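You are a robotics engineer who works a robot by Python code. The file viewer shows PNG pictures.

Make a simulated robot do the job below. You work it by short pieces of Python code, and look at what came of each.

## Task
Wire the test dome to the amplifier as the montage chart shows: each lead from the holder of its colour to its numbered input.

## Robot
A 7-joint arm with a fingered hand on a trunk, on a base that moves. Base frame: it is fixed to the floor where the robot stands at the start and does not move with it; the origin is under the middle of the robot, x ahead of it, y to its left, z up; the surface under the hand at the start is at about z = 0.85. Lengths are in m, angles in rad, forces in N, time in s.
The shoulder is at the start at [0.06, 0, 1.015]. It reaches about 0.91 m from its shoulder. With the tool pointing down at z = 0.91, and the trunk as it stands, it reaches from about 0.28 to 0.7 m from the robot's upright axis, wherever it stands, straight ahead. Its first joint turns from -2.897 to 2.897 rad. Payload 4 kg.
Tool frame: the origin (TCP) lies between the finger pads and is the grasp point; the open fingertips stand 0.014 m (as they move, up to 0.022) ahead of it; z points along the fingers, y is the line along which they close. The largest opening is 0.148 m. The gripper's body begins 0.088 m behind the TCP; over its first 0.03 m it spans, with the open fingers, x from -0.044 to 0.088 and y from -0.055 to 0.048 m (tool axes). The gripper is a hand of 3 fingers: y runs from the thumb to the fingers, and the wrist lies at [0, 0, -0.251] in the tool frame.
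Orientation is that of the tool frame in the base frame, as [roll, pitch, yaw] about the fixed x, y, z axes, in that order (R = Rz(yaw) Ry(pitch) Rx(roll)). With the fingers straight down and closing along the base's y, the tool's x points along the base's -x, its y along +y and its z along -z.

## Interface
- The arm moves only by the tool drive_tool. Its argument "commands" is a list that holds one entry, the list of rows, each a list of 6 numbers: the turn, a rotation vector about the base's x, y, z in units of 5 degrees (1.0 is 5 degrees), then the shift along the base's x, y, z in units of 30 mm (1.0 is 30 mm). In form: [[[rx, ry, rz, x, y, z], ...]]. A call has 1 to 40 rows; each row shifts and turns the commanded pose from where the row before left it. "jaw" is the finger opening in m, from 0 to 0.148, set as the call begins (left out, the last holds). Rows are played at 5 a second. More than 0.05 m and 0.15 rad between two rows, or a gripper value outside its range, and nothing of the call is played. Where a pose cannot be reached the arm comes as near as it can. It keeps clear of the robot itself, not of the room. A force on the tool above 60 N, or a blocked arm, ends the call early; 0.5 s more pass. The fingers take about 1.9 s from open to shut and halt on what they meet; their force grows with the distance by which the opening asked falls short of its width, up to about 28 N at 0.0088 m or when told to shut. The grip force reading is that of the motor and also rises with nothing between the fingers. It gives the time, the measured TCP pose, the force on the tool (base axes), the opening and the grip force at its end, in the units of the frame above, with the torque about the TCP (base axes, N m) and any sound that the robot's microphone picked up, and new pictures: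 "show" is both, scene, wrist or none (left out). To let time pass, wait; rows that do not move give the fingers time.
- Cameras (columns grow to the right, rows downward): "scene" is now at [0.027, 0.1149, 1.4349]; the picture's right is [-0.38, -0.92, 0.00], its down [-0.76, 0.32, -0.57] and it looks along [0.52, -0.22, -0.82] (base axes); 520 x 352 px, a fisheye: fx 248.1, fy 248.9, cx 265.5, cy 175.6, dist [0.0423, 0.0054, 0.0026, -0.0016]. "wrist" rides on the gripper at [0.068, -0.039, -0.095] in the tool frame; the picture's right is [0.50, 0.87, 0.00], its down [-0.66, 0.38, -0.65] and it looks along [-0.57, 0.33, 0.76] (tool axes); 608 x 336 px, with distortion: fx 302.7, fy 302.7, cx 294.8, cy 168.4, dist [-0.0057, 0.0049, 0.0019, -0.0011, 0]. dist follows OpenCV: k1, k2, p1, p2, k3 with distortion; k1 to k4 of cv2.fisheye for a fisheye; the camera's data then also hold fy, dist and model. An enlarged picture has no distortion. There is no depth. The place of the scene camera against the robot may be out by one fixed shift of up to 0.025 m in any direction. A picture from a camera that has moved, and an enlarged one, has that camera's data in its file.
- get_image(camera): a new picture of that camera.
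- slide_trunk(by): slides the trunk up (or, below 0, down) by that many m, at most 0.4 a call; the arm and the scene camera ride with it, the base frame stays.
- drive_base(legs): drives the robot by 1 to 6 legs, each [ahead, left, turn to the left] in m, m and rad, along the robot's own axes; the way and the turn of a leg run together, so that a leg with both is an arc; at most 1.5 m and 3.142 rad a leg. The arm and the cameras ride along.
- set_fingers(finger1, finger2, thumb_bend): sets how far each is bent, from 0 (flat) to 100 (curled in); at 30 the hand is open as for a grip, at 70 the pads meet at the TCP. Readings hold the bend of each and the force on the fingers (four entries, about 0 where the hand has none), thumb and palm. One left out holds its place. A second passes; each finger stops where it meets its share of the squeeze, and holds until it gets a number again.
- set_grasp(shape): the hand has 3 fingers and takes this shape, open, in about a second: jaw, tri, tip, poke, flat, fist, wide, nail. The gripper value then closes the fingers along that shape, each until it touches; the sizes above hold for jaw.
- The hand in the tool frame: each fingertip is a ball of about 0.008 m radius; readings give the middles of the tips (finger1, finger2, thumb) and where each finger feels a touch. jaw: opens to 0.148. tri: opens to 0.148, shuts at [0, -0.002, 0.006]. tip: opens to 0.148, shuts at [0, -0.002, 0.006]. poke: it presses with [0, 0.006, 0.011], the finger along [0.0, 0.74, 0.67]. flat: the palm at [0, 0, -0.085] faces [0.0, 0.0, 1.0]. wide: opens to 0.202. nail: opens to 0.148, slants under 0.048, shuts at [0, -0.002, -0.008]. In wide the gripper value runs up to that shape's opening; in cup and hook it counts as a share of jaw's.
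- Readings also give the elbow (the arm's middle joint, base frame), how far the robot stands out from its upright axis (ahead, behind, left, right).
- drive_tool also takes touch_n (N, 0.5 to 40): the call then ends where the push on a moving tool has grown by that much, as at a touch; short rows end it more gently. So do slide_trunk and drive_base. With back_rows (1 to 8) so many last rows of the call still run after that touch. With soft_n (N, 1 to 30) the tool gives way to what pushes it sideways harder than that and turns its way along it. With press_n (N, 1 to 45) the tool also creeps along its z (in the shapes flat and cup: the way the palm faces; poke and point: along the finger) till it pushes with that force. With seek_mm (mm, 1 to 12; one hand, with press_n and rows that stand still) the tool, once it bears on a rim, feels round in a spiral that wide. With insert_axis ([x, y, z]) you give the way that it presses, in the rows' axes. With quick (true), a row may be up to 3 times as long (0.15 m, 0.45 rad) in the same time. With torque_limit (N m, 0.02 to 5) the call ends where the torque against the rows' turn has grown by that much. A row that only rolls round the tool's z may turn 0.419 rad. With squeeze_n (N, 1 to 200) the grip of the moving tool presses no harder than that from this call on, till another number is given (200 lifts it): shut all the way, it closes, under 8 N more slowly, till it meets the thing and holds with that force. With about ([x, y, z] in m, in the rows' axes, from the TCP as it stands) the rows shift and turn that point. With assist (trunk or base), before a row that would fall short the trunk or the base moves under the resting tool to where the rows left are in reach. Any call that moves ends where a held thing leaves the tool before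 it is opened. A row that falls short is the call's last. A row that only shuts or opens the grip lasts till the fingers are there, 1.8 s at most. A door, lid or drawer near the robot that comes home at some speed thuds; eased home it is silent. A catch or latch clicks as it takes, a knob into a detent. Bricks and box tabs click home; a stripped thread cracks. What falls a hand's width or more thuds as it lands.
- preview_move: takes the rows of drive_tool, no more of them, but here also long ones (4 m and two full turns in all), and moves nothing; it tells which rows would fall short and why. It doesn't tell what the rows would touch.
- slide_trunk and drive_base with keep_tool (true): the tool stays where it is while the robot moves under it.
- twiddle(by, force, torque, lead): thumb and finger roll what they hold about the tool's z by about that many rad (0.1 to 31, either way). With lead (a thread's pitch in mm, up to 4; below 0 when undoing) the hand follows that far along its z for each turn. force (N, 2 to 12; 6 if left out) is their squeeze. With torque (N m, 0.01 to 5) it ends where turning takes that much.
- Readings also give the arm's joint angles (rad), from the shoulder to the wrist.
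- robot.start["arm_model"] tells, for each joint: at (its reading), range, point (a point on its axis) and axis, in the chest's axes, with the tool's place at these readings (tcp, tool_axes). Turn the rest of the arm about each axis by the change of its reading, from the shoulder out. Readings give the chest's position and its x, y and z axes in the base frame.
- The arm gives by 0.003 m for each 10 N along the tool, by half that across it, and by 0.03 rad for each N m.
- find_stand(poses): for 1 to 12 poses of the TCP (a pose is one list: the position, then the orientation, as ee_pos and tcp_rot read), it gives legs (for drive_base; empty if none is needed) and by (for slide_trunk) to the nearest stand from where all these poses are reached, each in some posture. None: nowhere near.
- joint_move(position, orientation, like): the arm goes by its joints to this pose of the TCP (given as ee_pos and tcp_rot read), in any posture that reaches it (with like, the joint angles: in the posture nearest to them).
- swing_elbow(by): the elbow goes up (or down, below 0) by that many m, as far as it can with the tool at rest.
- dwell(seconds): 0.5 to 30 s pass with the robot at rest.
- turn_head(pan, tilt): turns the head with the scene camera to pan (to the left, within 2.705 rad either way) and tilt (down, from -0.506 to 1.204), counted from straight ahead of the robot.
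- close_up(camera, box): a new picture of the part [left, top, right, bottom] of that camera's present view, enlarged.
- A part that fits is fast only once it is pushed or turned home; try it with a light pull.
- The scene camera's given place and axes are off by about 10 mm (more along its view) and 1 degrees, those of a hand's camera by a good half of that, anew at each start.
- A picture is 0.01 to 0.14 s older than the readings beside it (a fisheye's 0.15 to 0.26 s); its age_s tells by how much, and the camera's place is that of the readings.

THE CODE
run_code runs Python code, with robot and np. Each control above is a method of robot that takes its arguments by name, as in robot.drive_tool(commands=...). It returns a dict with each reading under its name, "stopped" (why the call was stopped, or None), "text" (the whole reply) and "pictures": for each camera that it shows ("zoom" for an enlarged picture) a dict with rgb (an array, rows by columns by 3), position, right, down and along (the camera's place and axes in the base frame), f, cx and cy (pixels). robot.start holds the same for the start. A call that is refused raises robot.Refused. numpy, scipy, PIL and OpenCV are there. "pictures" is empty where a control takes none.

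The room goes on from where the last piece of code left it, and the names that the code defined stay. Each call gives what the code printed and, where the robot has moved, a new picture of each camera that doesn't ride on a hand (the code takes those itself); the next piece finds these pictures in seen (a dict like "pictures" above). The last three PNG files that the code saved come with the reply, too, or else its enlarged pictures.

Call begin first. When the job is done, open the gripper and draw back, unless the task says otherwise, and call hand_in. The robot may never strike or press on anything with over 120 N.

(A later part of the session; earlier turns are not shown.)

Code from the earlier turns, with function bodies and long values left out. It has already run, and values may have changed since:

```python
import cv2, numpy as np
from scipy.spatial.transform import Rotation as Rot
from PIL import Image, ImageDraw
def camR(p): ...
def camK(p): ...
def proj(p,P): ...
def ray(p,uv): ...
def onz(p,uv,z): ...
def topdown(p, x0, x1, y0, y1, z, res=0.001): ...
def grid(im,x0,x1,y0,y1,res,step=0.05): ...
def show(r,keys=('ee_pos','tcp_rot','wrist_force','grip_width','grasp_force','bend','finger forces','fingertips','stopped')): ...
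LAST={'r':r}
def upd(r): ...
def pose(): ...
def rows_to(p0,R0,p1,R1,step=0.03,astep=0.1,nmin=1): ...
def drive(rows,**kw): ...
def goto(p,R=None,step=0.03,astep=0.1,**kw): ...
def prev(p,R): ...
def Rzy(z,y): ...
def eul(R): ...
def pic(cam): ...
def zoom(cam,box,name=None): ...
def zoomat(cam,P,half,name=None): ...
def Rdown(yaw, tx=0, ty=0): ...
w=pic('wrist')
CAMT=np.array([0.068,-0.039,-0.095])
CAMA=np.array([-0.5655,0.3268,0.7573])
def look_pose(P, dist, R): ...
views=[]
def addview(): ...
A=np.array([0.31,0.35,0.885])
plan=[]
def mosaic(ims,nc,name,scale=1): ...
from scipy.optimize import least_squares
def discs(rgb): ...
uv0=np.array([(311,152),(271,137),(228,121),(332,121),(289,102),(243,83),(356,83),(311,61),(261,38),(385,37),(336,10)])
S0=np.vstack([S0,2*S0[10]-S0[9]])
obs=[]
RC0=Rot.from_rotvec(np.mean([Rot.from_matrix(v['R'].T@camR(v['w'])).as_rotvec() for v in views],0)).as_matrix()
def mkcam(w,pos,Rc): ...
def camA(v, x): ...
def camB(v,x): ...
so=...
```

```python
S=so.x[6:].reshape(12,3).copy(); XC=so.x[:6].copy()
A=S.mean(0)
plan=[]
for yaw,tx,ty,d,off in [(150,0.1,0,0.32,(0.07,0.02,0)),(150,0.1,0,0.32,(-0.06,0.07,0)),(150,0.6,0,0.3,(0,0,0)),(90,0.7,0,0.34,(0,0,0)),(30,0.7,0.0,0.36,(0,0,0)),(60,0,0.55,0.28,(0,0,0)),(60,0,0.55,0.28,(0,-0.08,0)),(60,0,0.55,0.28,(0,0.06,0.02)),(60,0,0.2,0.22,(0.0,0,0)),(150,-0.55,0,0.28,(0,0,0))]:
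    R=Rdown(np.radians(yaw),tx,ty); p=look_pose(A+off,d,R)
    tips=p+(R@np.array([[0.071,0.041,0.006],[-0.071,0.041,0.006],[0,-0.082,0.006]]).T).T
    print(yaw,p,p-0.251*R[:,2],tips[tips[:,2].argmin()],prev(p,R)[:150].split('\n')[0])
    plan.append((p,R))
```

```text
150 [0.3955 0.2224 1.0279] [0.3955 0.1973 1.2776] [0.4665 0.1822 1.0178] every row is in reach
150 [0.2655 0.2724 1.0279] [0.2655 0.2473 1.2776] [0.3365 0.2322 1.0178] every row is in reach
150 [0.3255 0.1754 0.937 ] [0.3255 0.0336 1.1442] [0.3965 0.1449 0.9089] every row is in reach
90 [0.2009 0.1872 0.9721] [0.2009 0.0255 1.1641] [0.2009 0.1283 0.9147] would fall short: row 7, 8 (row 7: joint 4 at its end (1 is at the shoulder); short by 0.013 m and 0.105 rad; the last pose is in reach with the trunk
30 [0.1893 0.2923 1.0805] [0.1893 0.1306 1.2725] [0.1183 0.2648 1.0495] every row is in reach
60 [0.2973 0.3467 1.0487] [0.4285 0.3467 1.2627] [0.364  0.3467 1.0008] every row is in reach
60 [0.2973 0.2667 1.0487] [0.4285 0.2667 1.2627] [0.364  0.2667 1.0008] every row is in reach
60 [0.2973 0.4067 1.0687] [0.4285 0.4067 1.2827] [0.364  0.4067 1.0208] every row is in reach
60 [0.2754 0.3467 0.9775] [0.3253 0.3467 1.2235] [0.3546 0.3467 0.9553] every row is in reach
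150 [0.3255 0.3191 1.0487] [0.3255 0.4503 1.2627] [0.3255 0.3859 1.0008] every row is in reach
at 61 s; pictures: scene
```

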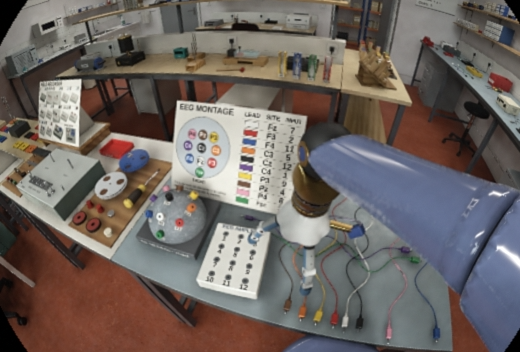

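```python
for j,(p,R) in enumerate(plan):
    if j==3: continue
    goto(p,R); addview()
def getobs():
    obs=[]
    for i,v in enumerate(views):
        d=discs(v['w']['rgb']); pr=proj(camB(v,XC),S)
        D=np.linalg.norm(pr[:,None]-d[None],axis=2)
        for k in range(12):
            if D[k].min()<7: obs.append((i,k,d[D[k].argmin()]))
    return obs
obs=getobs(); print(len(obs))
for f in (camA,camB):
    def res(x):
        cs=[f(v,x) for v in views]; S_=x[6:].reshape(12,3)
        return np.concatenate([proj(cs[i],S_[k])[0]-uv for i,k,uv in obs])
    so=least_squares(res,np.r_[np.zeros(6),S.ravel()],x_scale=0.001)
    print(f.__name__,np.sqrt(np.mean(so.fun**2)),so.x[:6]); print(so.x[6:].reshape(12,3)[[0,2,9,11]])
    e=so.fun.reshape(-1,2); I=np.array([o[0] for o in obs])
    print([np.round(e[I==i].mean(0),1).tolist() for i in range(len(views))])
```

```text
goto err [ 0.0003 -0.0005 -0.0035] 0.005169645897534733 time_s: 72.5
ee_pos: [0.1896, 0.2918, 1.077]
tcp_rot: [2.749, -0.591, 2.213]
wrist_force: [-0.1, -0.8, -0.7]
moment: [0.0, 0.0, 0.01]
grip_width: 0.1478
grasp_force: 0.0
shape: jaw
bend: [30.0, 30.0, 30.0]
finger forces: [0.0, 0.0, 0.0, 0.0, 0.0, 0.0]
fingertips: [[0.0707, 0.0407, 0.0058], [-0.0712,
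goto err [-0.0002 -0.0006  0.0036] 0.0062952461817942385 time_s: 86.3
ee_pos: [0.3253, 0.3185, 1.0523]
tcp_rot: [-2.844, -0.465, -2.162]
wrist_force: [0.6, 0.1, -0.2]
moment: [0.01, 0.0, 0.0]
grip_width: 0.1478
grasp_force: 0.1
shape: jaw
bend: [30.0, 30.0, 30.0]
finger forces: [0.1, 0.0, 0.0, 0.0, 0.0, 0.0]
fingertips: [[0.0707, 0.0407, 0.0058], [-0.0712
Traceback (most recent call last):
  File "code14", line 13, in <module>
    obs=getobs(); print(len(obs))
  File "code14", line 9, in getobs
    D=np.linalg.norm(pr[:,None]-d[None],axis=2)
                     ~~~~~~~~~~^~~~~~~~
ValueError: operands could not be broadcast together with shapes (12,1,2) (1,0)
at 87 s; pictures: scene
```

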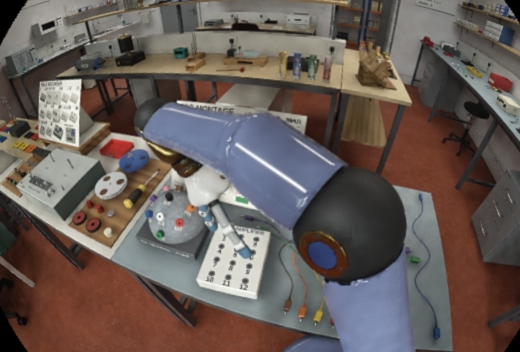

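```python
def getobs():
    obs=[]
    for i,v in enumerate(views):
        d=discs(v['w']['rgb']); pr=proj(camB(v,XC),S)
        if len(d)==0: continue
        D=np.linalg.norm(pr[:,None]-d[None],axis=2)
        for k in range(12):
            if D[k].min()<7: obs.append((i,k,d[D[k].argmin()]))
    return obs
obs=getobs(); print(len(obs))
I=np.array([o[0] for o in obs])
for f in (camA,camB):
    def res(x):
        cs=[f(v,x) for v in views]; S_=x[6:].reshape(12,3)
        return np.concatenate([proj(cs[i],S_[k])[0]-uv for i,k,uv in obs])
    so=least_squares(res,np.r_[np.zeros(6),S.ravel()],x_scale=0.001)
    print(f.__name__,np.sqrt(np.mean(so.fun**2)),so.x[:6]); print(so.x[6:].reshape(12,3)[[0,2,9,11]])
    e=so.fun.reshape(-1,2)
    print([np.round(e[I==i].mean(0),1).tolist() for i in np.unique(I)])
mosaic([v['w']['rgb'] for v in views[9:]],3,'w.png',0.6)
for v in views[9:]: print(v['R'].T@(v['w']['position']-v['p']), Rot.from_matrix(v['R'].T@camR(v['w'])).as_rotvec())
```

```text
195
camA 0.7064513453091765 [ 0.0058  0.0043 -0.0005 -0.004   0.0015  0.0004]
[[0.3819 0.395  0.8958]
 [0.3894 0.3107 0.896 ]
 [0.2617 0.384  0.896 ]
 [0.2693 0.2998 0.8962]]
[[-0.2, -1.2], [-0.4, -0.0], [1.0, -0.5], [-0.4, -0.0], [-0.5, 1.1], [0.5, 0.5], [1.3, 0.3], [-0.1, 0.5], [-1.6, -0.3], [-0.3, 0.1], [-0.6, 0.5], [0.1, -0.8], [-0.1, 1.3], [0.4, 0.4], [0.2, -0.5], [-0.1, -0.2], [0.8, -1.6]]
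camB 0.49993811592153176 [ 0.0034  0.004   0.0013 -0.0038  0.0083  0.0031]
[[0.3812 0.3942 0.8942]
 [0.3887 0.3103 0.8943]
 [0.2613 0.3833 0.8942]
 [0.2689 0.2993 0.8942]]
[[0.7, 0.3], [-0.3, -0.3], [-0.8, 0.4], [0.1, -0.4], [-0.1, 0.2], [-0.3, 0.3], [0.4, 0.2], [0.7, 0.3], [-0.2, -0.4], [-0.3, 0.7], [-0.4, -0.7], [-0.1, -0.6], [0.8, 0.5], [0.3, -0.4], [1.0, 0.4], [-0.6, 0.0], [-0.6, -0.5]]
[ 0.066  -0.039  -0.0954] [-0.6465 -0.3729  1.0009]
[ 0.0665 -0.0393 -0.0949] [-0.6434 -0.3711  1.001 ]
[ 0.0674 -0.0388 -0.0969] [-0.6476 -0.3736  0.9981]
[ 0.0694 -0.0374 -0.0961] [-0.6434 -0.3745  1.0015]
[ 0.0692 -0.0391 -0.096 ] [-0.6447 -0.3716  0.9992]
[ 0.0683 -0.0396 -0.095 ] [-0.6463 -0.3721  1.0011]
[ 0.0682 -0.0379 -0.096 ] [-0.6463 -0.3733  1.0017]
[ 0.0669 -0.0394 -0.0958] [-0.6453 -0.3728  0.9996]
[ 0.0659 -0.0406 -0.0961] [-0.6451 -0.3726  1.0018]
at 87 s; pictures: w.png
```

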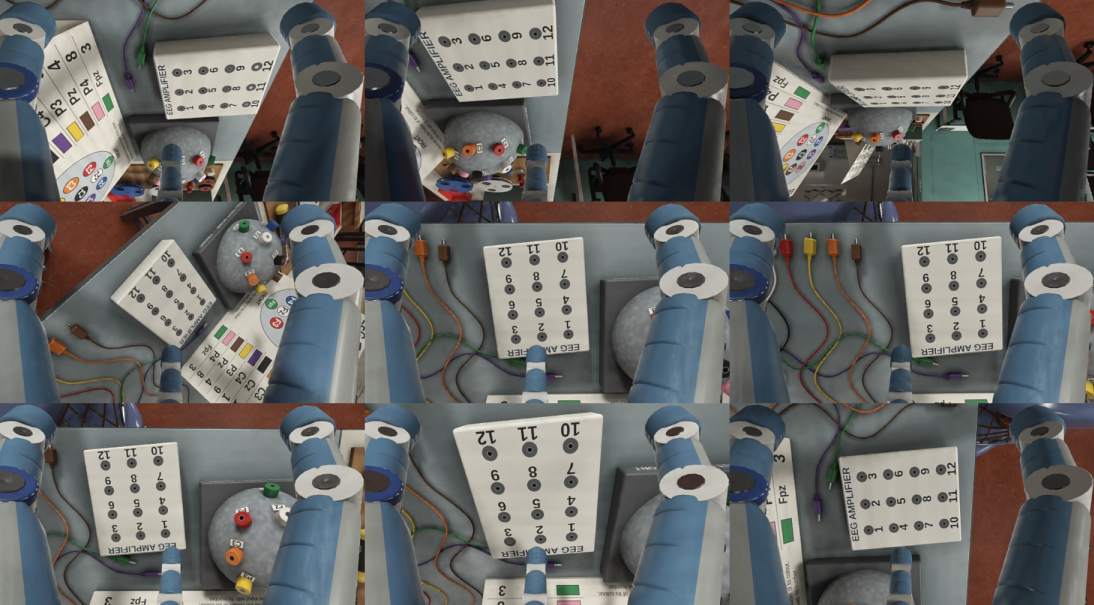

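```python
def blendpose(v,a):
    RA=camR(v['w'])@RC0.T; pA=v['w']['position']-RA@CAMT
    R=Rot.from_rotvec(a*Rot.from_matrix(RA@v['R'].T).as_rotvec()).as_matrix()@v['R']
    return v['p']*(1-a)+a*pA,R
for a in (0,0.2,0.35,0.5):
    bp=[blendpose(v,a) for v in views]
    def res(x):
        S_=x[6:].reshape(12,3); Rc=RC0@Rot.from_rotvec(x[3:6]).as_matrix()
        cs=[mkcam(v['w'],p+R@(CAMT+x[:3]),R@Rc) for v,(p,R) in zip(views,bp)]
        return np.concatenate([proj(cs[i],S_[k])[0]-uv for i,k,uv in obs])
    so=least_squares(res,np.r_[np.zeros(6),S.ravel()],x_scale=0.001)
    print(a,np.sqrt(np.mean(so.fun**2)),so.x[:6],so.x[6:9])
print(np.mean([v['R'].T@(v['w']['position']-v['p']) for v in views],0))
```

```text
0 0.49993811592152665 [-0.0017  0.0049 -0.0016 -0.0038  0.0083  0.0031] [0.3812 0.3942 0.8942]
0.2 0.4400087793646228 [-0.0013  0.0052 -0.0019 -0.0038  0.0069  0.0026] [0.3813 0.3943 0.8945]
0.35 0.43181772114842276 [-0.001   0.0055 -0.0021 -0.0039  0.0059  0.0022] [0.3814 0.3944 0.8947]
0.5 0.45744782962418223 [-0.0007  0.0057 -0.0023 -0.0039  0.0049  0.0018] [0.3815 0.3945 0.895 ]
[ 0.0678 -0.039  -0.096 ]
at 87 s; pictures: none, as the robot has not moved
```

```python
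a=0.3
bp=[blendpose(v,a) for v in views]
so=least_squares(res,np.r_[np.zeros(6),S.ravel()],x_scale=0.001)
CT=CAMT+so.x[:3]; CR=RC0@Rot.from_rotvec(so.x[3:6]).as_matrix(); S=so.x[6:].reshape(12,3).copy(); print(S,CT)
def fixw(w,p=None,R=None):
    if p is None: p,R=pose()
    pb,Rb=blendpose(dict(w=w,p=p,R=R),0.3)
    c=mkcam(w,pb+Rb@CT,Rb@CR); c['tp']=pb; c['tR']=Rb
    return c
def wpic(): return fixw(pic('wrist'))
def wzoom(box,name=None): return fixw(zoom('wrist',box,name))
def wzoomat(P,half,name=None):
    p=wpic(); u,v=proj(p,P)[0]; H,W=p['rgb'].shape[:2]
    u=np.clip(u,half,W-half); v=np.clip(v,half,H-half)
    return wzoom([u-half,v-half,u+half,v+half],name)
goto([0.35,0.2,1.15],Rdown(np.radians(120)))
goto([0.42,-0.2,1.15],Rdown(np.radians(90)))
ims=[]
for pan in (0.0,1.2,2.4):
    r=upd(robot.turn_head(pan=pan,tilt=1.2)); ims.append(r['pictures']['scene']['rgb'])
r=upd(robot.turn_head(pan=-1.5,tilt=1.0)); ims.append(r['pictures']['scene']['rgb'])
mosaic(ims,2,'z1.png')
r=upd(robot.turn_head(pan=0.2,tilt=0.95))
```

```text
[[0.3814 0.3944 0.8947]
 [0.3851 0.3523 0.8947]
 [0.3889 0.3104 0.8948]
 [0.3413 0.3907 0.8947]
 [0.345  0.3486 0.8947]
 [0.3488 0.3067 0.8948]
 [0.3014 0.3871 0.8948]
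 [0.3052 0.345  0.8948]
 [0.309  0.3031 0.8948]
 [0.2614 0.3835 0.8948]
 [0.2652 0.3414 0.8948]
 [0.269  0.2995 0.8948]] [ 0.0669 -0.0336 -0.097 ]
at 103 s; pictures: scene, z1.png
```

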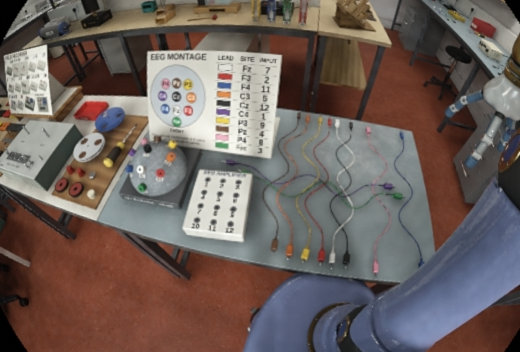

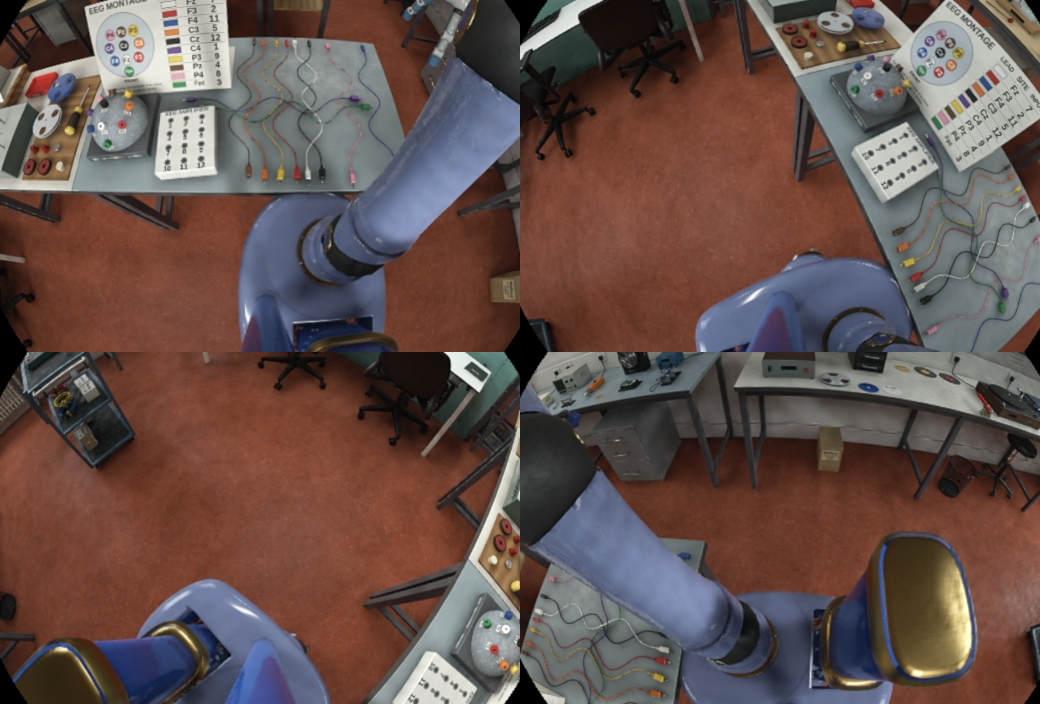

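```python
s0=pic('scene')
zoomat('scene',[0.44,0.16,0.855],36,'z1.png')
zoomat('scene',[0.44,0.0,0.855],36,'z2.png')
zoomat('scene',[0.68,0.08,0.855],44,'z3.png')
```

```text
at 103 s; pictures: z1.png, z2.png, z3.png
```

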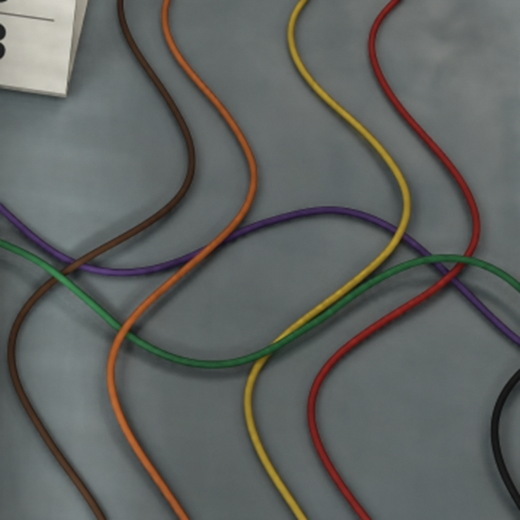

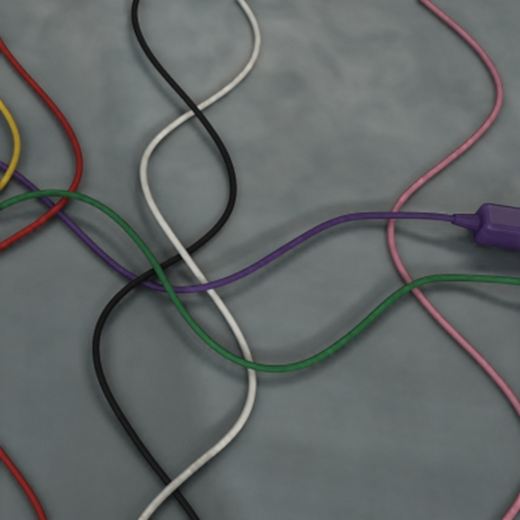

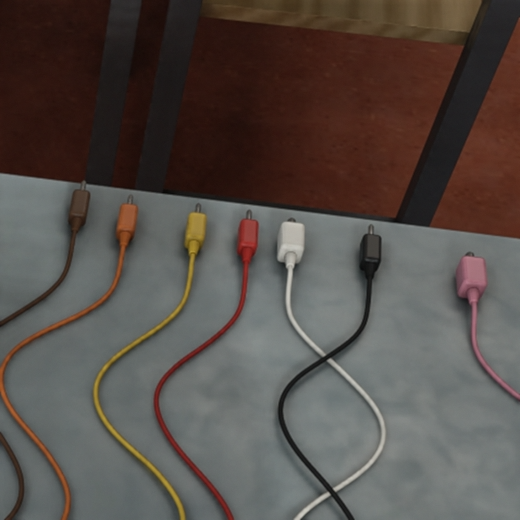

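```python
goto([0.38,0.05,1.2],Rdown(np.radians(90)))
r=upd(robot.drive_base(legs=[[-0.05,0,0],[0,0.30,0]]))
print(r['text'])
w=wpic(); Image.fromarray(w['rgb']).save('w.png')
d=discs(w['rgb']); pr=proj(w,S); D=np.linalg.norm(pr[:,None]-d[None],axis=2)
print([(k+1,np.round(d[D[k].argmin()]-pr[k],1)) for k in range(12) if D[k].min()<10])
```

```text
time_s: 108.3
ee_pos: [0.3294, 0.3492, 1.2008]
tcp_rot: [3.141, 0.006, 3.133]
wrist_force: [-0.4, 0.3, 0.9]
moment: [0.01, 0.01, -0.02]
grip_width: 0.1478
grasp_force: 0.0
shape: jaw
bend: [30.0, 30.0, 30.0]
finger forces: [0.1, 0.1, 0.0, 0.1, 0.1, 0.0]
fingertips: [[0.0707, 0.0407, 0.0058], [-0.0712, 0.0407, 0.0062], [0.0, -0.0819, 0.0067]]
joint angles: [-0.18, -0.073, -0.026, 1.449, -0.003, 1.761, -1.41]
elbow: [0.0235, 0.3042, 1.3536]
trunk travel left (down, up): [-0.45, 0.14]
robot x, y, heading: [-0.0491, 0.3038, 0.003]
stands out: [0.463, 0.32, 0.339, 0.267]
chest position: [-0.0491, 0.3023, 1.0139]
chest axes: [[1.0, 0.0, 0.0], [0.0, 1.0, 0.0002], [0.0, -0.0002, 1.0]]
head pan, tilt: [0.202, 0.948]
[(1, array([-0.2, -0.2])), (2, array([-0.1, -0. ])), (3, array([-0.1, -0. ])), (4, array([-0.2, -0.1]))]
at 108 s; pictures: scene, w.png
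```

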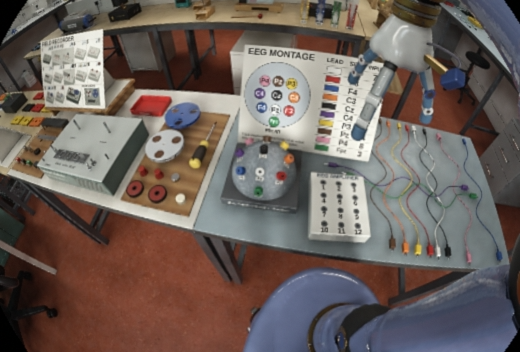

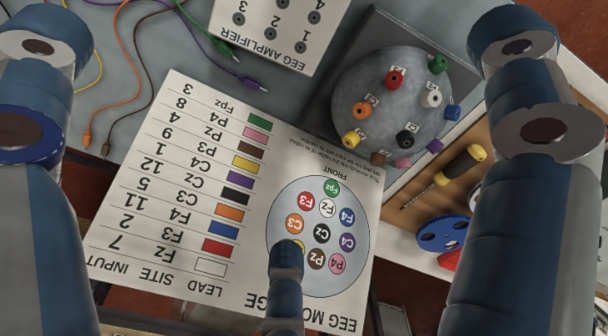

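```python
DC=np.array([0.37,0.56,0.93])
plan=[]
for yaw,tx,ty,d in [(150,0.0,0,0.30),(150,-0.6,0,0.28),(60,0,0.0,0.30),(-30,0,0.0,0.30),(-30,0.35,0.0,0.28),(-75,0.1,-0.2,0.30)]:
    R=Rdown(np.radians(yaw),tx,ty); p=look_pose(DC,d,R)
    tips=p+(R@np.array([[0.071,0.041,0.006],[-0.071,0.041,0.006],[0,-0.082,0.006]]).T).T
    print(yaw,p,'cam',p+R@CT,'wr',p-0.251*R[:,2],tips[tips[:,2].argmin()],tips[tips[:,0].argmax()],prev(p,R)[:150].split('\n')[0])
    plan.append((p,R))
# chart corners by two views
print(onz(s0,[(147,50),(283,52)],1.08))
```

```text
150 [0.3703 0.4424 1.0622] cam [0.366  0.3677 1.1592] wr [0.3703 0.4424 1.3132] [0.2993 0.4015 1.0562] [0.4413 0.4014 1.0562] every row is in reach
150 [0.3703 0.5398 1.0856] cam [0.366  0.5329 1.2079] wr [0.3703 0.6816 1.2928] [0.3703 0.6041 1.0344] [0.4413 0.5026 1.1038] every row is in reach
60 [0.2524 0.5597 1.0622] cam [0.1777 0.564  1.1592] wr [0.2524 0.5597 1.3132] [0.2115 0.6307 1.0562] [0.3344 0.5597 1.0562] every row is in reach
-30 [0.3697 0.6776 1.0622] cam [0.374  0.7523 1.1592] wr [0.3697 0.6776 1.3132] [0.4407 0.7185 1.0562] [0.4407 0.7185 1.0562] every row is in reach
-30 [0.3697 0.618  1.0758] cam [0.374  0.655  1.1926] wr [0.3697 0.532  1.3116] [0.3697 0.5431 1.042 ] [0.4407 0.6586 1.0842] every row is in reach
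-75 [0.4242 0.629  1.0836] cam [0.4593 0.6684 1.1943] wr [0.3744 0.6041 1.3284] [0.3692 0.5725 1.0605] [0.5032 0.6077 1.0914] every row is in reach
[[0.7389 0.7463 1.08  ]
 [0.7573 0.2629 1.08  ]]
at 108 s; pictures: scene
```

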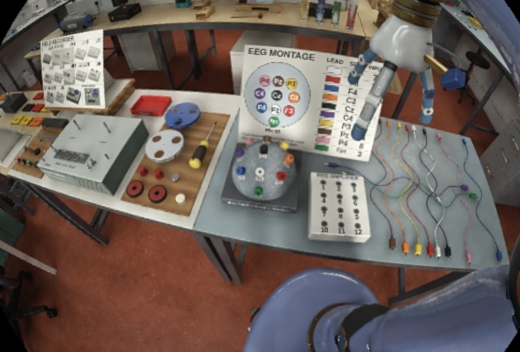

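```python
def tri(cams,uvs):
    A=np.zeros((3,3)); b=np.zeros(3); ds=[]
    for c,uv in zip(cams,uvs):
        d=ray(c,uv)[0]; M=np.eye(3)-np.outer(d,d); A+=M; b+=M@c['position']; ds.append((M,c['position']))
    P=np.linalg.solve(A,b)
    return P,[float(np.round(np.linalg.norm(M@(P-o)),4)) for M,o in ds]
print(tri([s0,seen['scene']],[(147,50),(243,42)]))
dv=[]
for p,R in plan:
    goto(p,R); upd(robot.dwell(seconds=0.5))
    dv.append(wzoomat(DC+[0,0,0.01],105))
    Image.fromarray(dv[-1]['rgb']).save('dv%d.jpg'%len(dv))
print(dv[0]['rgb'].shape,{k:v for k,v in dv[0].items() if k!='rgb'})
mosaic([v['rgb'] for v in dv[:3]],3,'z1.png'); mosaic([v['rgb'] for v in dv[3:]],3,'z2.png')
```

```text
(array([0.6545, 0.6767, 1.1253]), [0.0023, 0.0023])
goto err [-0.0025  0.0003 -0.002 ] 0.0067916796860188955 time_s: 121.4
ee_pos: [0.3672, 0.6779, 1.0602]
tcp_rot: [3.137, 0.005, 1.047]
wrist_force: [-0.4, 0.5, -0.2]
moment: [0.0, 0.0, -0.02]
grip_width: 0.1478
grasp_force: 0.0
shape: jaw
bend: [30.0, 30.0, 30.0]
finger forces: [0.0, 0.0, 0.0, 0.0, 0.0, 0.0]
fingertips: [[0.0707, 0.0407, 0.0058], [-0.0712
(333, 608, 3) {'position': array([0.3658, 0.3694, 1.1616]), 'right': array([-1.    ,  0.0011,  0.0052]), 'down': array([0.0042, 0.7574, 0.653 ]), 'along': array([-0.0032,  0.653 , -0.7574]), 'f': 478.8, 'cx': 312.2, 'cy': 167.3, 'age_s': 0.031, 'tp': array([0.3704, 0.4437, 1.0642]), 'tR': array([[-0.5034, -0.8641, -0.0002],
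       [-0.8641,  0.5034, -0.0049],
       [ 0.0043, -0.0023, -1.    ]])}
at 126 s; pictures: scene, z1.png, z2.png
```

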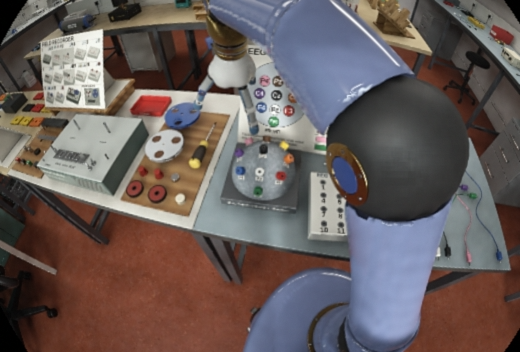

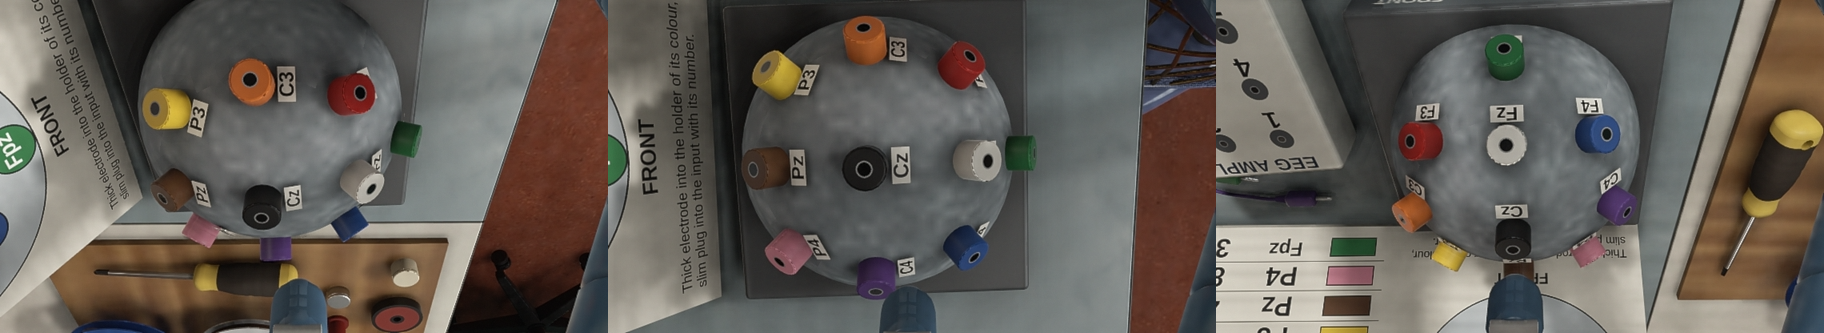

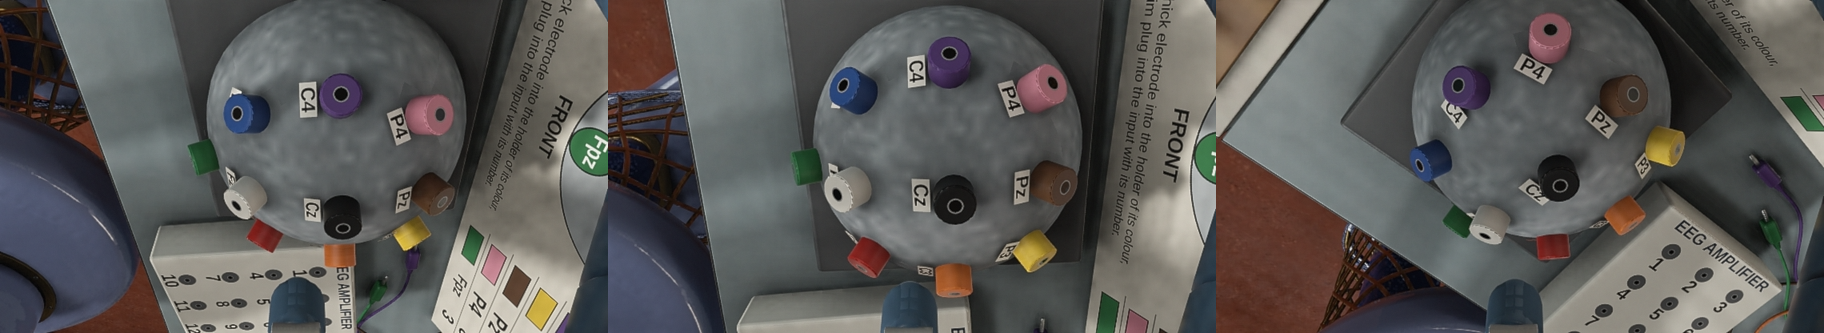

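```python
ho={0:dict(orange=(252,79),red=(360,93),yellow=(155,109),black=(261,217),white=(371,188),brown=(163,197)),
1:dict(orange=(255,28),red=(361,58),yellow=(160,67),brown=(145,169),black=(255,169),white=(379,161),blue=(366,257),purple=(268,291),pink=(170,261)),
2:dict(green=(288,48),red=(198,141),white=(290,145),blue=(390,134),orange=(188,217),black=(297,250),purple=(411,212)),
3:dict(blue=(237,113),purple=(341,94),pink=(440,114),white=(235,204),black=(343,228),brown=(441,199)),
4:dict(purple=(341,53),blue=(237,87),pink=(444,82),white=(229,194),black=(347,206),brown=(457,187),red=(258,263),yellow=(432,257)),
5:dict(pink=(334,30),purple=(247,86),brown=(417,95),blue=(203,164),black=(343,186),white=(271,235),yellow=(458,149))}
INP=dict(white=7,red=2,blue=11,orange=5,black=12,purple=1,yellow=9,brown=4,pink=8,green=3)
H={}
for c in INP:
    ii=[i for i in ho if c in ho[i]]
    if len(ii)>1:
        H[c],e=tri([dv[i] for i in ii],[ho[i][c] for i in ii]); print(c,H[c],e)
Pm=np.array(list(H.values()))
so=least_squares(lambda x:np.linalg.norm(Pm-x[:3],axis=1)-x[3],[0.37,0.56,0.88,0.09]); print(so.x,so.fun)
DCEN=so.x[:3]; DR=so.x[3]
for c in H:
    a=(H[c]-DCEN)/DR; print(c,a,np.degrees(np.arccos(a[2])),np.degrees(np.arctan2(a[1],a[0])))
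```

```text
white [0.3319 0.554  0.9657] [0.0001, 0.0004, 0.0005, 0.0013, 0.0006, 0.0014]
red [0.3412 0.502  0.9495] [0.0011, 0.0014, 0.0009, 0.0019]
blue [0.3362 0.608  0.9518] [0.0007, 0.0005, 0.0007, 0.001, 0.0007]
orange [0.3944 0.4885 0.958 ] [0.0004, 0.0005, 0.0006]
black [0.3918 0.5565 0.9857] [0.0007, 0.0003, 0.0004, 0.0005, 0.0005, 0.0004]
purple [0.3892 0.6244 0.9596] [0.0008, 0.0004, 0.0008, 0.0009, 0.0023]
yellow [0.4445 0.508  0.9537] [0.0016, 0.0008, 0.0014, 0.0007]
brown [0.4489 0.5586 0.9671] [0.0004, 0.0004, 0.001, 0.0003, 0.0006]
pink [0.4409 0.6099 0.9554] [0.0007, 0.0004, 0.0006, 0.0002]
[0.3918 0.558  0.8874 0.0985] [ 0.0002 -0.0007  0.0003  0.0007 -0.0001 -0.0003 -0.0001 -0.0003  0.0003]
white [-0.6086 -0.0407  0.7954] 37.304876060178486 -176.17683815071067
red [-0.5141 -0.5681  0.6314] 50.845170786525465 -132.1435548462936
blue [-0.5648  0.5081  0.6544] 49.126432327985064 138.02629410342493
orange [ 0.0263 -0.7057  0.7181] 44.10568057047167 -87.86440472574797
black [ 0.0005 -0.0153  0.9994] 2.0319420789224814 -88.00908804549366
purple [-0.0258  0.6743  0.7338] 42.796550986014395 92.18691974232262
yellow [ 0.5355 -0.5079  0.6736] 47.656096962604884 -43.48848918708635
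brown [0.5802 0.0065 0.8104] 35.86619275571666 0.6450751257717688
pink [0.4993 0.5275 0.6912] 46.27606302970865 46.575167072488334
at 126 s; pictures: none, as the robot has not moved
```

```python
d=ray(dv[2],(288,48))[0]; o=dv[2]['position']
ts=np.linspace(0.1,0.3,2001); e=np.abs(np.linalg.norm(o+ts[:,None]*d-DCEN,axis=1)-DR); t=ts[np.argmax(e<0.0002)]
H['green']=o+t*d; print(H['green'])
plan=[]
for yaw,tx,ty,d in [(0,0.0,0,0.27),(110,0,0,0.27),(60,0,-0.35,0.33)]:
    R=Rdown(np.radians(yaw),tx,ty); p=look_pose([0.33,0.555,0.94],d,R)
    tips=p+(R@np.array([[0.071,0.041,0.006],[-0.071,0.041,0.006],[0,-0.082,0.006]]).T).T
    print(yaw,p,'cam',p+R@CT,'wr',p-0.251*R[:,2],tips[tips[:,2].argmin()],tips[tips[:,0].argmax()],prev(p,R)[:150].split('\n')[0])
    plan.append((p,R))
for p,R in plan[:2]:
    goto(p,R); upd(robot.dwell(seconds=0.5))
    dv.append(wzoomat([0.34,0.555,0.945],90))
mosaic([v['rgb'] for v in dv[6:]],2,'z1.png')
```

```text
[0.2999 0.5525 0.9228]
0 [0.2808 0.6397 1.0495] cam [0.2471 0.7066 1.1465] wr [0.2808 0.6397 1.3005] [0.3218 0.7107 1.0435] [0.3218 0.7107 1.0435] every row is in reach
110 [0.2673 0.4798 1.0495] cam [0.2159 0.4253 1.1465] wr [0.2673 0.4798 1.3005] [0.1865 0.494  1.0435] [0.32   0.5426 1.0435] would fall short: row 15, 16, 17, 18, 19, 20, 21 (row 15: joint 6, 7 at its end (1 is at the shoulder); short by 0.003 m and 0.052 rad; another postur
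60 [0.1481 0.5547 1.0385] cam [0.0446 0.559  1.104 ] wr [0.062  0.5547 1.2743] [0.1116 0.4837 1.0188] [0.2271 0.5547 1.061 ] every row is in reach
at 135 s; pictures: scene, z1.png
```

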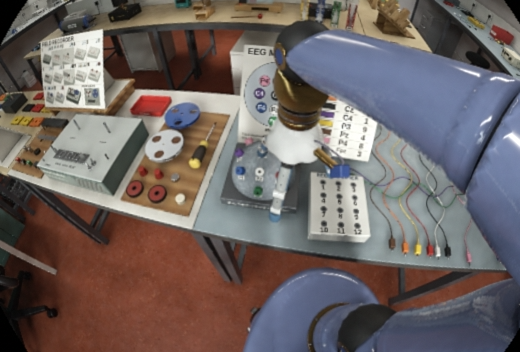

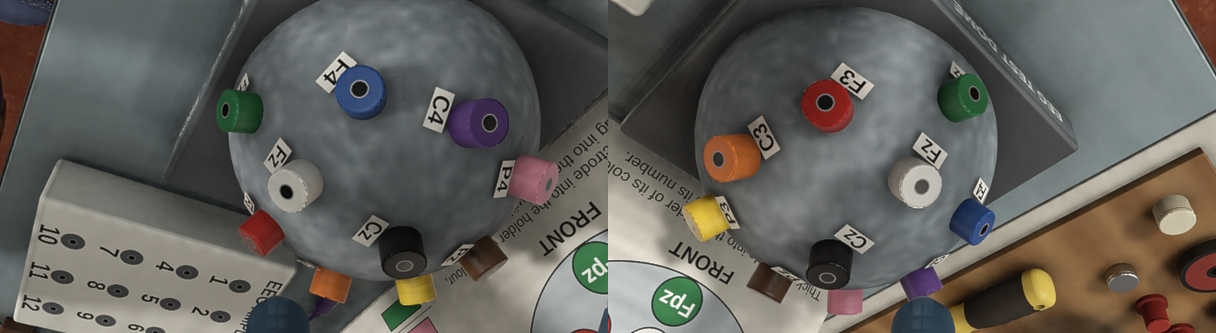

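```python
ho[6]=dict(green=(226,109),blue=(359,89),purple=(489,122),white=(286,191),black=(404,265),pink=(548,183))
ho[7]=dict(green=(366,94),red=(217,102),orange=(110,159),white=(314,187),black=(219,272),blue=(376,229))
def cmask(rgb,c):
    f=cv2.GaussianBlur(rgb,(0,0),0.7)
    h=cv2.cvtColor(f,cv2.COLOR_RGB2HSV_FULL).astype(float); Hh=h[...,0]*360/256; Sa=h[...,1]/255; V=h[...,2]/255
    def hu(c0,w): return np.abs((Hh-c0+180)%360-180)<w
    m={'red':hu(358,12)&(Sa>0.55),'orange':hu(23,12)&(Sa>0.5)&(V>0.25),'yellow':hu(50,12)&(Sa>0.45),'green':hu(140,25)&(Sa>0.4),
       'blue':hu(220,11)&(Sa>0.5),'purple':hu(275,20)&(Sa>0.35),'pink':hu(340,17)&(Sa>0.2)&(Sa<0.62)&(V>0.25),'brown':hu(22,15)&(Sa>0.3)&(V<0.62),
       'white':(Sa<0.14)&(V>0.5)&hu(45,50),'black':(V<0.17)}[c]
    return m.astype(np.uint8)
def basis(a):
    a=a/np.linalg.norm(a); u=np.cross(a,[0.3,0.2,0.9] if abs(a[2])<0.8 else [1,0,0]); u/=np.linalg.norm(u); return u,np.cross(a,u),a
TH=np.linspace(0,2*np.pi,48,endpoint=False); DIRS=np.c_[np.cos(TH),np.sin(TH)]
def cylpts(P,a,r,L):
    u,v,a=basis(a); C=r*(np.outer(np.cos(TH),u)+np.outer(np.sin(TH),v))
    return np.vstack([P+C,P+C-L*a])
HA={}; tiles=[]
for c in INP:
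    ii=[i for i in ho if c in ho[i]]
    H[c],e=tri([dv[i] for i in ii],[ho[i][c] for i in ii])
    a0=(H[c]-DCEN)/np.linalg.norm(H[c]-DCEN); data=[]
    for i in ii:
        m=cmask(dv[i]['rgb'],c); hull=cv2.convexHull(proj(dv[i],cylpts(H[c]+0.002*a0,a0,0.0115,0.019)).astype(np.int32))
        mm=np.zeros_like(m); cv2.fillConvexPoly(mm,hull,1); m=cv2.morphologyEx(m*mm,cv2.MORPH_OPEN,np.ones((3,3),np.uint8))
        ys,xs=np.nonzero(m)
        if len(xs)<200: continue
        data.append((i,(np.c_[xs,ys]@DIRS.T).max(0)+0.3))
    def res(x):
        u,v,_=basis(a0); a=a0+x[0]*u+x[1]*v; a/=np.linalg.norm(a); out=[]
        for j,(i,h) in enumerate(data):
            sh=x[7+2*j:9+2*j]
            out+= [((proj(dv[i],cylpts(H[c]+x[4:7],a,x[2],x[3]))+sh)@DIRS.T).max(0)-h, 3*(proj(dv[i],H[c]+x[4:7])[0]+sh-ho[i][c]), 0.7*sh]
        return np.concatenate(out)
    so=least_squares(res,np.r_[0,0,0.009,0.014,np.zeros(3+2*len(data))],loss='soft_l1',f_scale=0.7,x_scale=np.r_[0.02,0.02,[0.0005]*5,[1]*2*len(data)])
    x=so.x; u,v,_=basis(a0); a=a0+x[0]*u+x[1]*v; a/=np.linalg.norm(a); HA[c]=a; H[c]=H[c]+x[4:7]
    print(c,len(data),H[c],a,'tilt %.1f az %.1f'%(np.degrees(np.arccos(a[2])),np.degrees(np.arctan2(a[1],a[0]))),'dev from radial %.1f'%np.degrees(np.arccos(a@a0)),x[2:4],'rms %.2f'%np.sqrt(np.mean(so.fun**2)))
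```

```text
white 8 [0.332  0.5542 0.9652] [-0.5943  0.0417  0.8032] tilt 36.6 az 176.0 dev from radial 4.8 [0.0104 0.0039] rms 1.61
red 5 [0.3409 0.5009 0.9503] [-0.5097 -0.5203  0.6852] tilt 46.8 az -134.4 dev from radial 4.4 [0.0102 0.0131] rms 1.08
blue 7 [0.3363 0.6077 0.951 ] [-0.5179  0.5054  0.6902] tilt 46.4 az 135.7 dev from radial 3.6 [0.0097 0.0139] rms 0.78
orange 4 [0.395  0.4882 0.9583] [ 0.046  -0.6753  0.7361] tilt 42.6 az -86.1 dev from radial 2.2 [0.0105 0.014 ] rms 0.80
black 8 [0.392  0.5564 0.9839] [ 0.0543 -0.0095  0.9985] tilt 3.2 az -9.9 dev from radial 3.2 [0.0104 0.0135] rms 1.42
purple 6 [0.389  0.6245 0.9589] [-0.0137  0.6673  0.7447] tilt 41.9 az 91.2 dev from radial 1.2 [0.0099 0.014 ] rms 0.98
yellow 4 [0.4443 0.5078 0.9543] [ 0.4847 -0.464   0.7415] tilt 42.1 az -43.8 dev from radial 5.5 [0.0111 0.0131] rms 1.11
brown 5 [0.4488 0.5588 0.9674] [0.6281 0.0075 0.7781] tilt 38.9 az 0.7 dev from radial 3.3 [0.01   0.0143] rms 0.78
pink 5 [0.4409 0.6096 0.9547] [0.5325 0.5285 0.6611] tilt 48.6 az 44.8 dev from radial 2.3 [0.0105 0.0147] rms 0.64
green 3 [0.2989 0.5525 0.924 ] [-0.9193 -0.0234  0.3928] tilt 66.9 az -178.5 dev from radial 2.3 [0.0098 0.0147] rms 0.42
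at 135 s; pictures: none, as the robot has not moved
```

```python
names=list(INP)
def ell(x,P):
    Rz=Rot.from_rotvec([0,0,x[6]]).as_matrix(); q=(P-x[:3])@Rz; g=q/x[3:6]**2; n=g/np.linalg.norm(g)
    return (np.sum((q/x[3:6])**2)-1)/(2*np.linalg.norm(g)), Rz@n
def res(x):
    out=[]
    for c in names:
        n=HA[c]
        for _ in range(3): d,n=ell(x,H[c]-0.014*n)
        out+=[d/0.0004]+list((n-HA[c])/(0.08 if c in('white','black','yellow') else 0.025))
    return np.array(out)
so=least_squares(res,[0.392,0.557,0.885,0.085,0.083,0.084,0.03],x_scale=[0.001]*6+[0.01]); print(so.x,np.sqrt(np.mean(so.fun**2)))
ELL=so.x.copy(); HN={}
for c in names:
    n=HA[c]
    for _ in range(3): d,n=ell(ELL,H[c]-0.014*n)
    HN[c]=n; print(c,H[c],n,'tilt %.1f az %.1f'%(np.degrees(np.arccos(n[2])),np.degrees(np.arctan2(n[1],n[0]))),'d %.4f'%d,'%.1f'%np.degrees(np.arccos(n@HA[c])))
import pickle
pickle.dump(dict(H=H,HN=HN,S=S,CT=CT,CR=CR,ELL=ELL),open('cal.pkl','wb'))
```

```text
[ 0.3916  0.5568  0.8836  0.087   0.0876  0.0869 -0.025 ] 0.8934856036546348
white [0.332  0.5542 0.9652] [-0.5891 -0.026   0.8077] tilt 36.1 az -177.5 d 0.0001 3.9
red [0.3409 0.5009 0.9503] [-0.5044 -0.5502  0.6655] tilt 48.3 az -132.5 d -0.0005 2.1
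blue [0.3363 0.6077 0.951 ] [-0.5492  0.499   0.6704] tilt 47.9 az 137.7 d -0.0002 2.2
orange [0.395  0.4882 0.9583] [ 0.0339 -0.6714  0.7404] tilt 42.2 az -87.1 d 0.0003 0.8
black [0.392  0.5564 0.9839] [ 0.0044 -0.0046  1.    ] tilt 0.4 az -45.9 d -0.0007 2.9
purple [0.389  0.6245 0.9589] [-0.0261  0.6631  0.7481] tilt 41.6 az 92.3 d 0.0001 0.8
yellow [0.4443 0.5078 0.9543] [ 0.5241 -0.4808  0.703 ] tilt 45.3 az -42.5 d -0.0001 3.3
brown [0.4488 0.5588 0.9674] [0.5628 0.0186 0.8264] tilt 34.3 az 1.9 d 0.0006 4.7
pink [0.4409 0.6096 0.9547] [0.4879 0.5156 0.7043] tilt 45.2 az 46.6 d 0.0002 3.6
green [0.2989 0.5525 0.924 ] [-0.9156 -0.0415  0.3998] tilt 66.4 az -177.4 d 0.0002 1.1
at 135 s; pictures: none, as the robot has not moved
```

```python
wt=mkcam(pic('wrist'),CT,CR)  # camera in the tool frame
def onplane(c,uv,n,d0):
    d=ray(c,uv)[0]; n=np.array(n,float); t=(d0-c['position']@n)/(d@n); return c['position']+t*d
for uv,off in (((203,115),0.0095),((89,137),0.011)):
    print('thumb',onplane(wt,uv,[1,0,0],off))
e1=np.array([np.cos(np.pi/6),np.sin(np.pi/6),0]); n1=np.array([0.5,-0.866,0])
for uv,off in (((371,101),0.0095),((454,141),0.011)):
    P=onplane(wt,uv,n1,off); print('f1',P@e1,P[2])
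def Rgrasp(az,th):
    a=np.array([np.cos(az),np.sin(az),0]); Z=np.array([0,0,1.])
    return Rzy(np.sin(th)*a-np.cos(th)*Z,-np.cos(th)*a-np.sin(th)*Z)
goto([0.33,0.3,1.12],Rdown(np.radians(150)))
Rg=Rgrasp(0,np.radians(50)); pg=np.array([0.72,0.145,0.86])-0.08*Rg[:,2]+[0,0,0.03]
print(prev([0.42,0.1,1.08],Rdown(np.radians(180))))
goto([0.42,0.1,1.08],Rdown(np.radians(180)),jaw=0.05)
print(pg,prev(pg,Rg)); print(LAST['r']['joint angles'])
```

```text
thumb [ 0.0095 -0.0332 -0.014 ]
thumb [ 0.011  -0.0532 -0.042 ]
f1 0.039193914483379534 -0.010444561074536798
f1 0.0523703336407078 -0.043000877470721004
goto err [ 0.0013  0.0027 -0.0015] 0.006220037594722736 time_s: 136.6
ee_pos: [0.3313, 0.3027, 1.1185]
tcp_rot: [3.14, -0.006, -2.094]
wrist_force: [0.7, -0.8, -0.1]
moment: [-0.02, -0.01, 0.01]
grip_width: 0.1478
grasp_force: 0.1
shape: jaw
bend: [30.0, 30.0, 30.0]
finger forces: [0.0, 0.0, 0.0, 0.1, 0.1, 0.0]
fingertips: [[0.0707, 0.0407, 0.0058], [-0.
every row is in reach
fingertips at the last pose, as now bent (base frame): [[0.378, 0.028, 1.075], [0.378, 0.17, 1.075], [0.501, 0.099, 1.076]]
[0.6587 0.145  0.9414] every row is in reach
fingertips at the last pose, as now bent (base frame): [[0.653, 0.118, 0.927], [0.653, 0.172, 0.926], [0.685, 0.145, 0.965]]
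[-1.82, -0.855, -1.449, 1.381, -0.866, 1.782, -2.957]
at 140 s; pictures: scene
```

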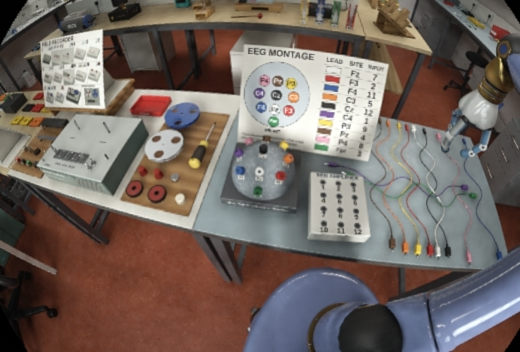

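```python
AM=robot.start['arm_model']; QA=np.array(AM['at']); QR=np.array(AM['range']); JP=np.array(AM['point']); JA=np.array(AM['axis']); JA/=np.linalg.norm(JA,axis=1,keepdims=True)
T0p=np.array(AM['tcp']); T0R=Rot.from_matrix(np.array(AM['tool_axes']).T).as_matrix()
def chest():
    r=LAST['r']; return np.array(r['chest position']),Rot.from_matrix(np.array(r['chest axes']).T).as_matrix()
def fk(q,ch=None):
    cp,cR=ch or chest(); R=cR.copy(); t=cp.copy(); pts=[]; axs=[]
    for i in range(7):
        P=R@JP[i]+t; a=R@JA[i]; pts.append(P); axs.append(a)
        Ri=Rot.from_rotvec(a*(q[i]-QA[i])).as_matrix(); R=Ri@R; t=Ri@(t-P)+P
    return R@T0p+t,R@T0R,np.array(pts),np.array(axs)
def ik(p,R,q0,ch=None,it=100):
    q=np.array(q0,float)
    for k in range(it):
        pp,RR,pts,axs=fk(q,ch); e=np.r_[p-pp,0.3*Rot.from_matrix(R@RR.T).as_rotvec()]
        J=np.vstack([np.cross(axs,pp-pts).T,0.3*axs.T]); Ji=J.T@np.linalg.inv(J@J.T+1e-4*np.eye(6))
        g=np.zeros(7); g[2]=-0.15*q[2]
        dq=Ji@e+((np.eye(7)-Ji@J)@g if k<it-15 else 0); dq*=min(1,0.3/np.abs(dq).max()); q=np.clip(q+dq,QR[:,0],QR[:,1])
    return q,np.linalg.norm(e),pts
print(fk(LAST['r']['joint angles'])[0],pose()[0],LAST['r']['elbow'])
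def goto(p,R=None,step=0.03,astep=0.1,**kw):
    p0,R0=pose()
    if R is None: R=R0
    r=drive(rows_to(p0,R0,p,R,step,astep),**kw)
    p1,R1=pose()
    e=np.linalg.norm(p1-p); ea=np.linalg.norm(Rot.from_matrix(R@R1.T).as_rotvec())
    if (e>0.005 or ea>0.03) and 'touch_n' not in kw: print('goto err',p1-p,ea, [l for l in r['text'].split('\n') if 'short' in l or 'reach' in l])
    return r
def Q(): return np.array(LAST['r']['joint angles'])
for y in (90,0,-90,-170):
    goto([0.42,0.1,1.1],Rdown(np.radians(y)),astep=0.14); print(y,Q(),LAST['r']['elbow'])
q,e,pts=ik(pg,Rg,Q()); print(q,e,pts[3]); print(prev(pg,Rg))
```

```text
[0.4192 0.0992 1.0786] [0.4189 0.0994 1.0802] [0.1075, 0.0674, 1.2394]
90 [-1.873 -0.618 -1.749  1.299 -0.609  1.693 -1.571] [0.1042, 0.1198, 1.2855]
0 [-1.983 -0.45  -2.1    1.314 -0.38   1.59  -0.164] [0.1015, 0.1655, 1.3115]
-90 [-2.035 -0.426 -2.178  1.299 -0.347  1.592  1.375] [0.11, 0.1753, 1.3116]
-170 [-2.051 -0.398 -2.231  1.319 -0.307  1.566  2.744] [0.106, 0.1821, 1.3191]
[-2.3906 -0.6407 -2.5633  1.6911 -0.2853  0.0637  3.002 ] 2.567512421793931e-06 [0.1867 0.163  1.2675]
every row is in reach
fingertips at the last pose, as now bent (base frame): [[0.652, 0.117, 0.924], [0.652, 0.173, 0.924], [0.685, 0.146, 0.962]]
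at 151 s; pictures: scene
```

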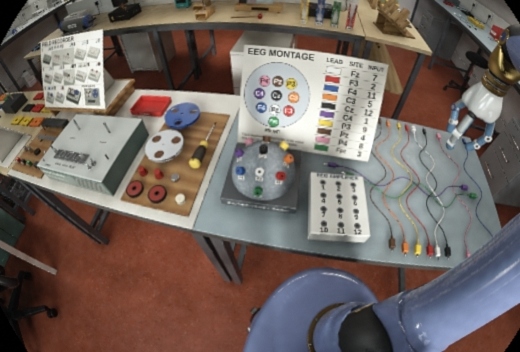

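```python
def seed(p,R,q7=None):
    cp,cR=chest(); wpos=cR.T@(p-0.251*R[:,2]-cp)-[0.06,0,0]; az=np.arctan2(wpos[1],wpos[0])
    best=None
    for s7 in ([q7] if q7 is not None else [-2.5,-1,1,2.5]):
        q,e,pts=ik(p,R,[-az,0.3,0,1.5,0,1.2,s7]); m=np.min(np.minimum(q-QR[:,0],QR[:,1]-q))
        sc=e*1000-min(m,0.3)+0.05*abs(q[2])+0.05*abs(q[4])
        if best is None or sc<best[0]: best=(sc,q,e,pts)
    return best[1:]
print(seed(pg,Rg)[:2])
p1=np.array([0.40,0.1,1.15]); R1=Rdown(np.radians(-170)); goto(p1,R1)
q,e,pts=seed(p1,R1,2.6); print(q,e)
r=upd(robot.joint_move(position=p1.tolist(),orientation=eul(R1),like=q.tolist())); print(r['text'])
print(prev(pg,Rg))
```

```text
(array([0.3318, 0.5681, 0.0016, 1.6915, 1.4272, 0.253 , 1.5013]), np.float64(4.065736412972041e-16))
[ 0.4773  0.2636  0.      1.2046 -0.0001  1.6731  2.49  ] 5.832130907788498e-16
time_s: 155.9
ee_pos: [0.3993, 0.0989, 1.1503]
tcp_rot: [3.138, -0.006, -1.392]
wrist_force: [-0.4, -0.3, 0.5]
moment: [-0.02, -0.03, 0.01]
grip_width: 0.0494
grasp_force: 0.0
shape: jaw
bend: [57.0, 57.0, 57.0]
finger forces: [0.0, 0.0, 0.0, 0.0, 0.0, 0.0]
fingertips: [[0.0283, 0.0171, 0.0058], [-0.0266, 0.0169, 0.0057], [0.0, -0.0332, 0.0059]]
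joint angles: [0.464, 0.257, -0.014, 1.213, -0.002, 1.672, 2.485]
elbow: [0.1208, 0.2485, 1.3323]
trunk travel left (down, up): [-0.45, 0.14]
robot x, y, heading: [-0.0491, 0.3035, 0.003]
stands out: [0.523, 0.32, 0.339, 0.288]
chest position: [-0.0519, 0.3025, 1.0163]
chest axes: [[1.0, 0.0, 0.0], [0.0, 1.0, 0.0001], [0.0, -0.0001, 1.0]]
head pan, tilt: [0.202, 0.948]
every row is in reach
fingertips at the last pose, as now bent (base frame): [[0.653, 0.118, 0.924], [0.653, 0.174, 0.925], [0.685, 0.146, 0.963]]
at 156 s; pictures: scene
```

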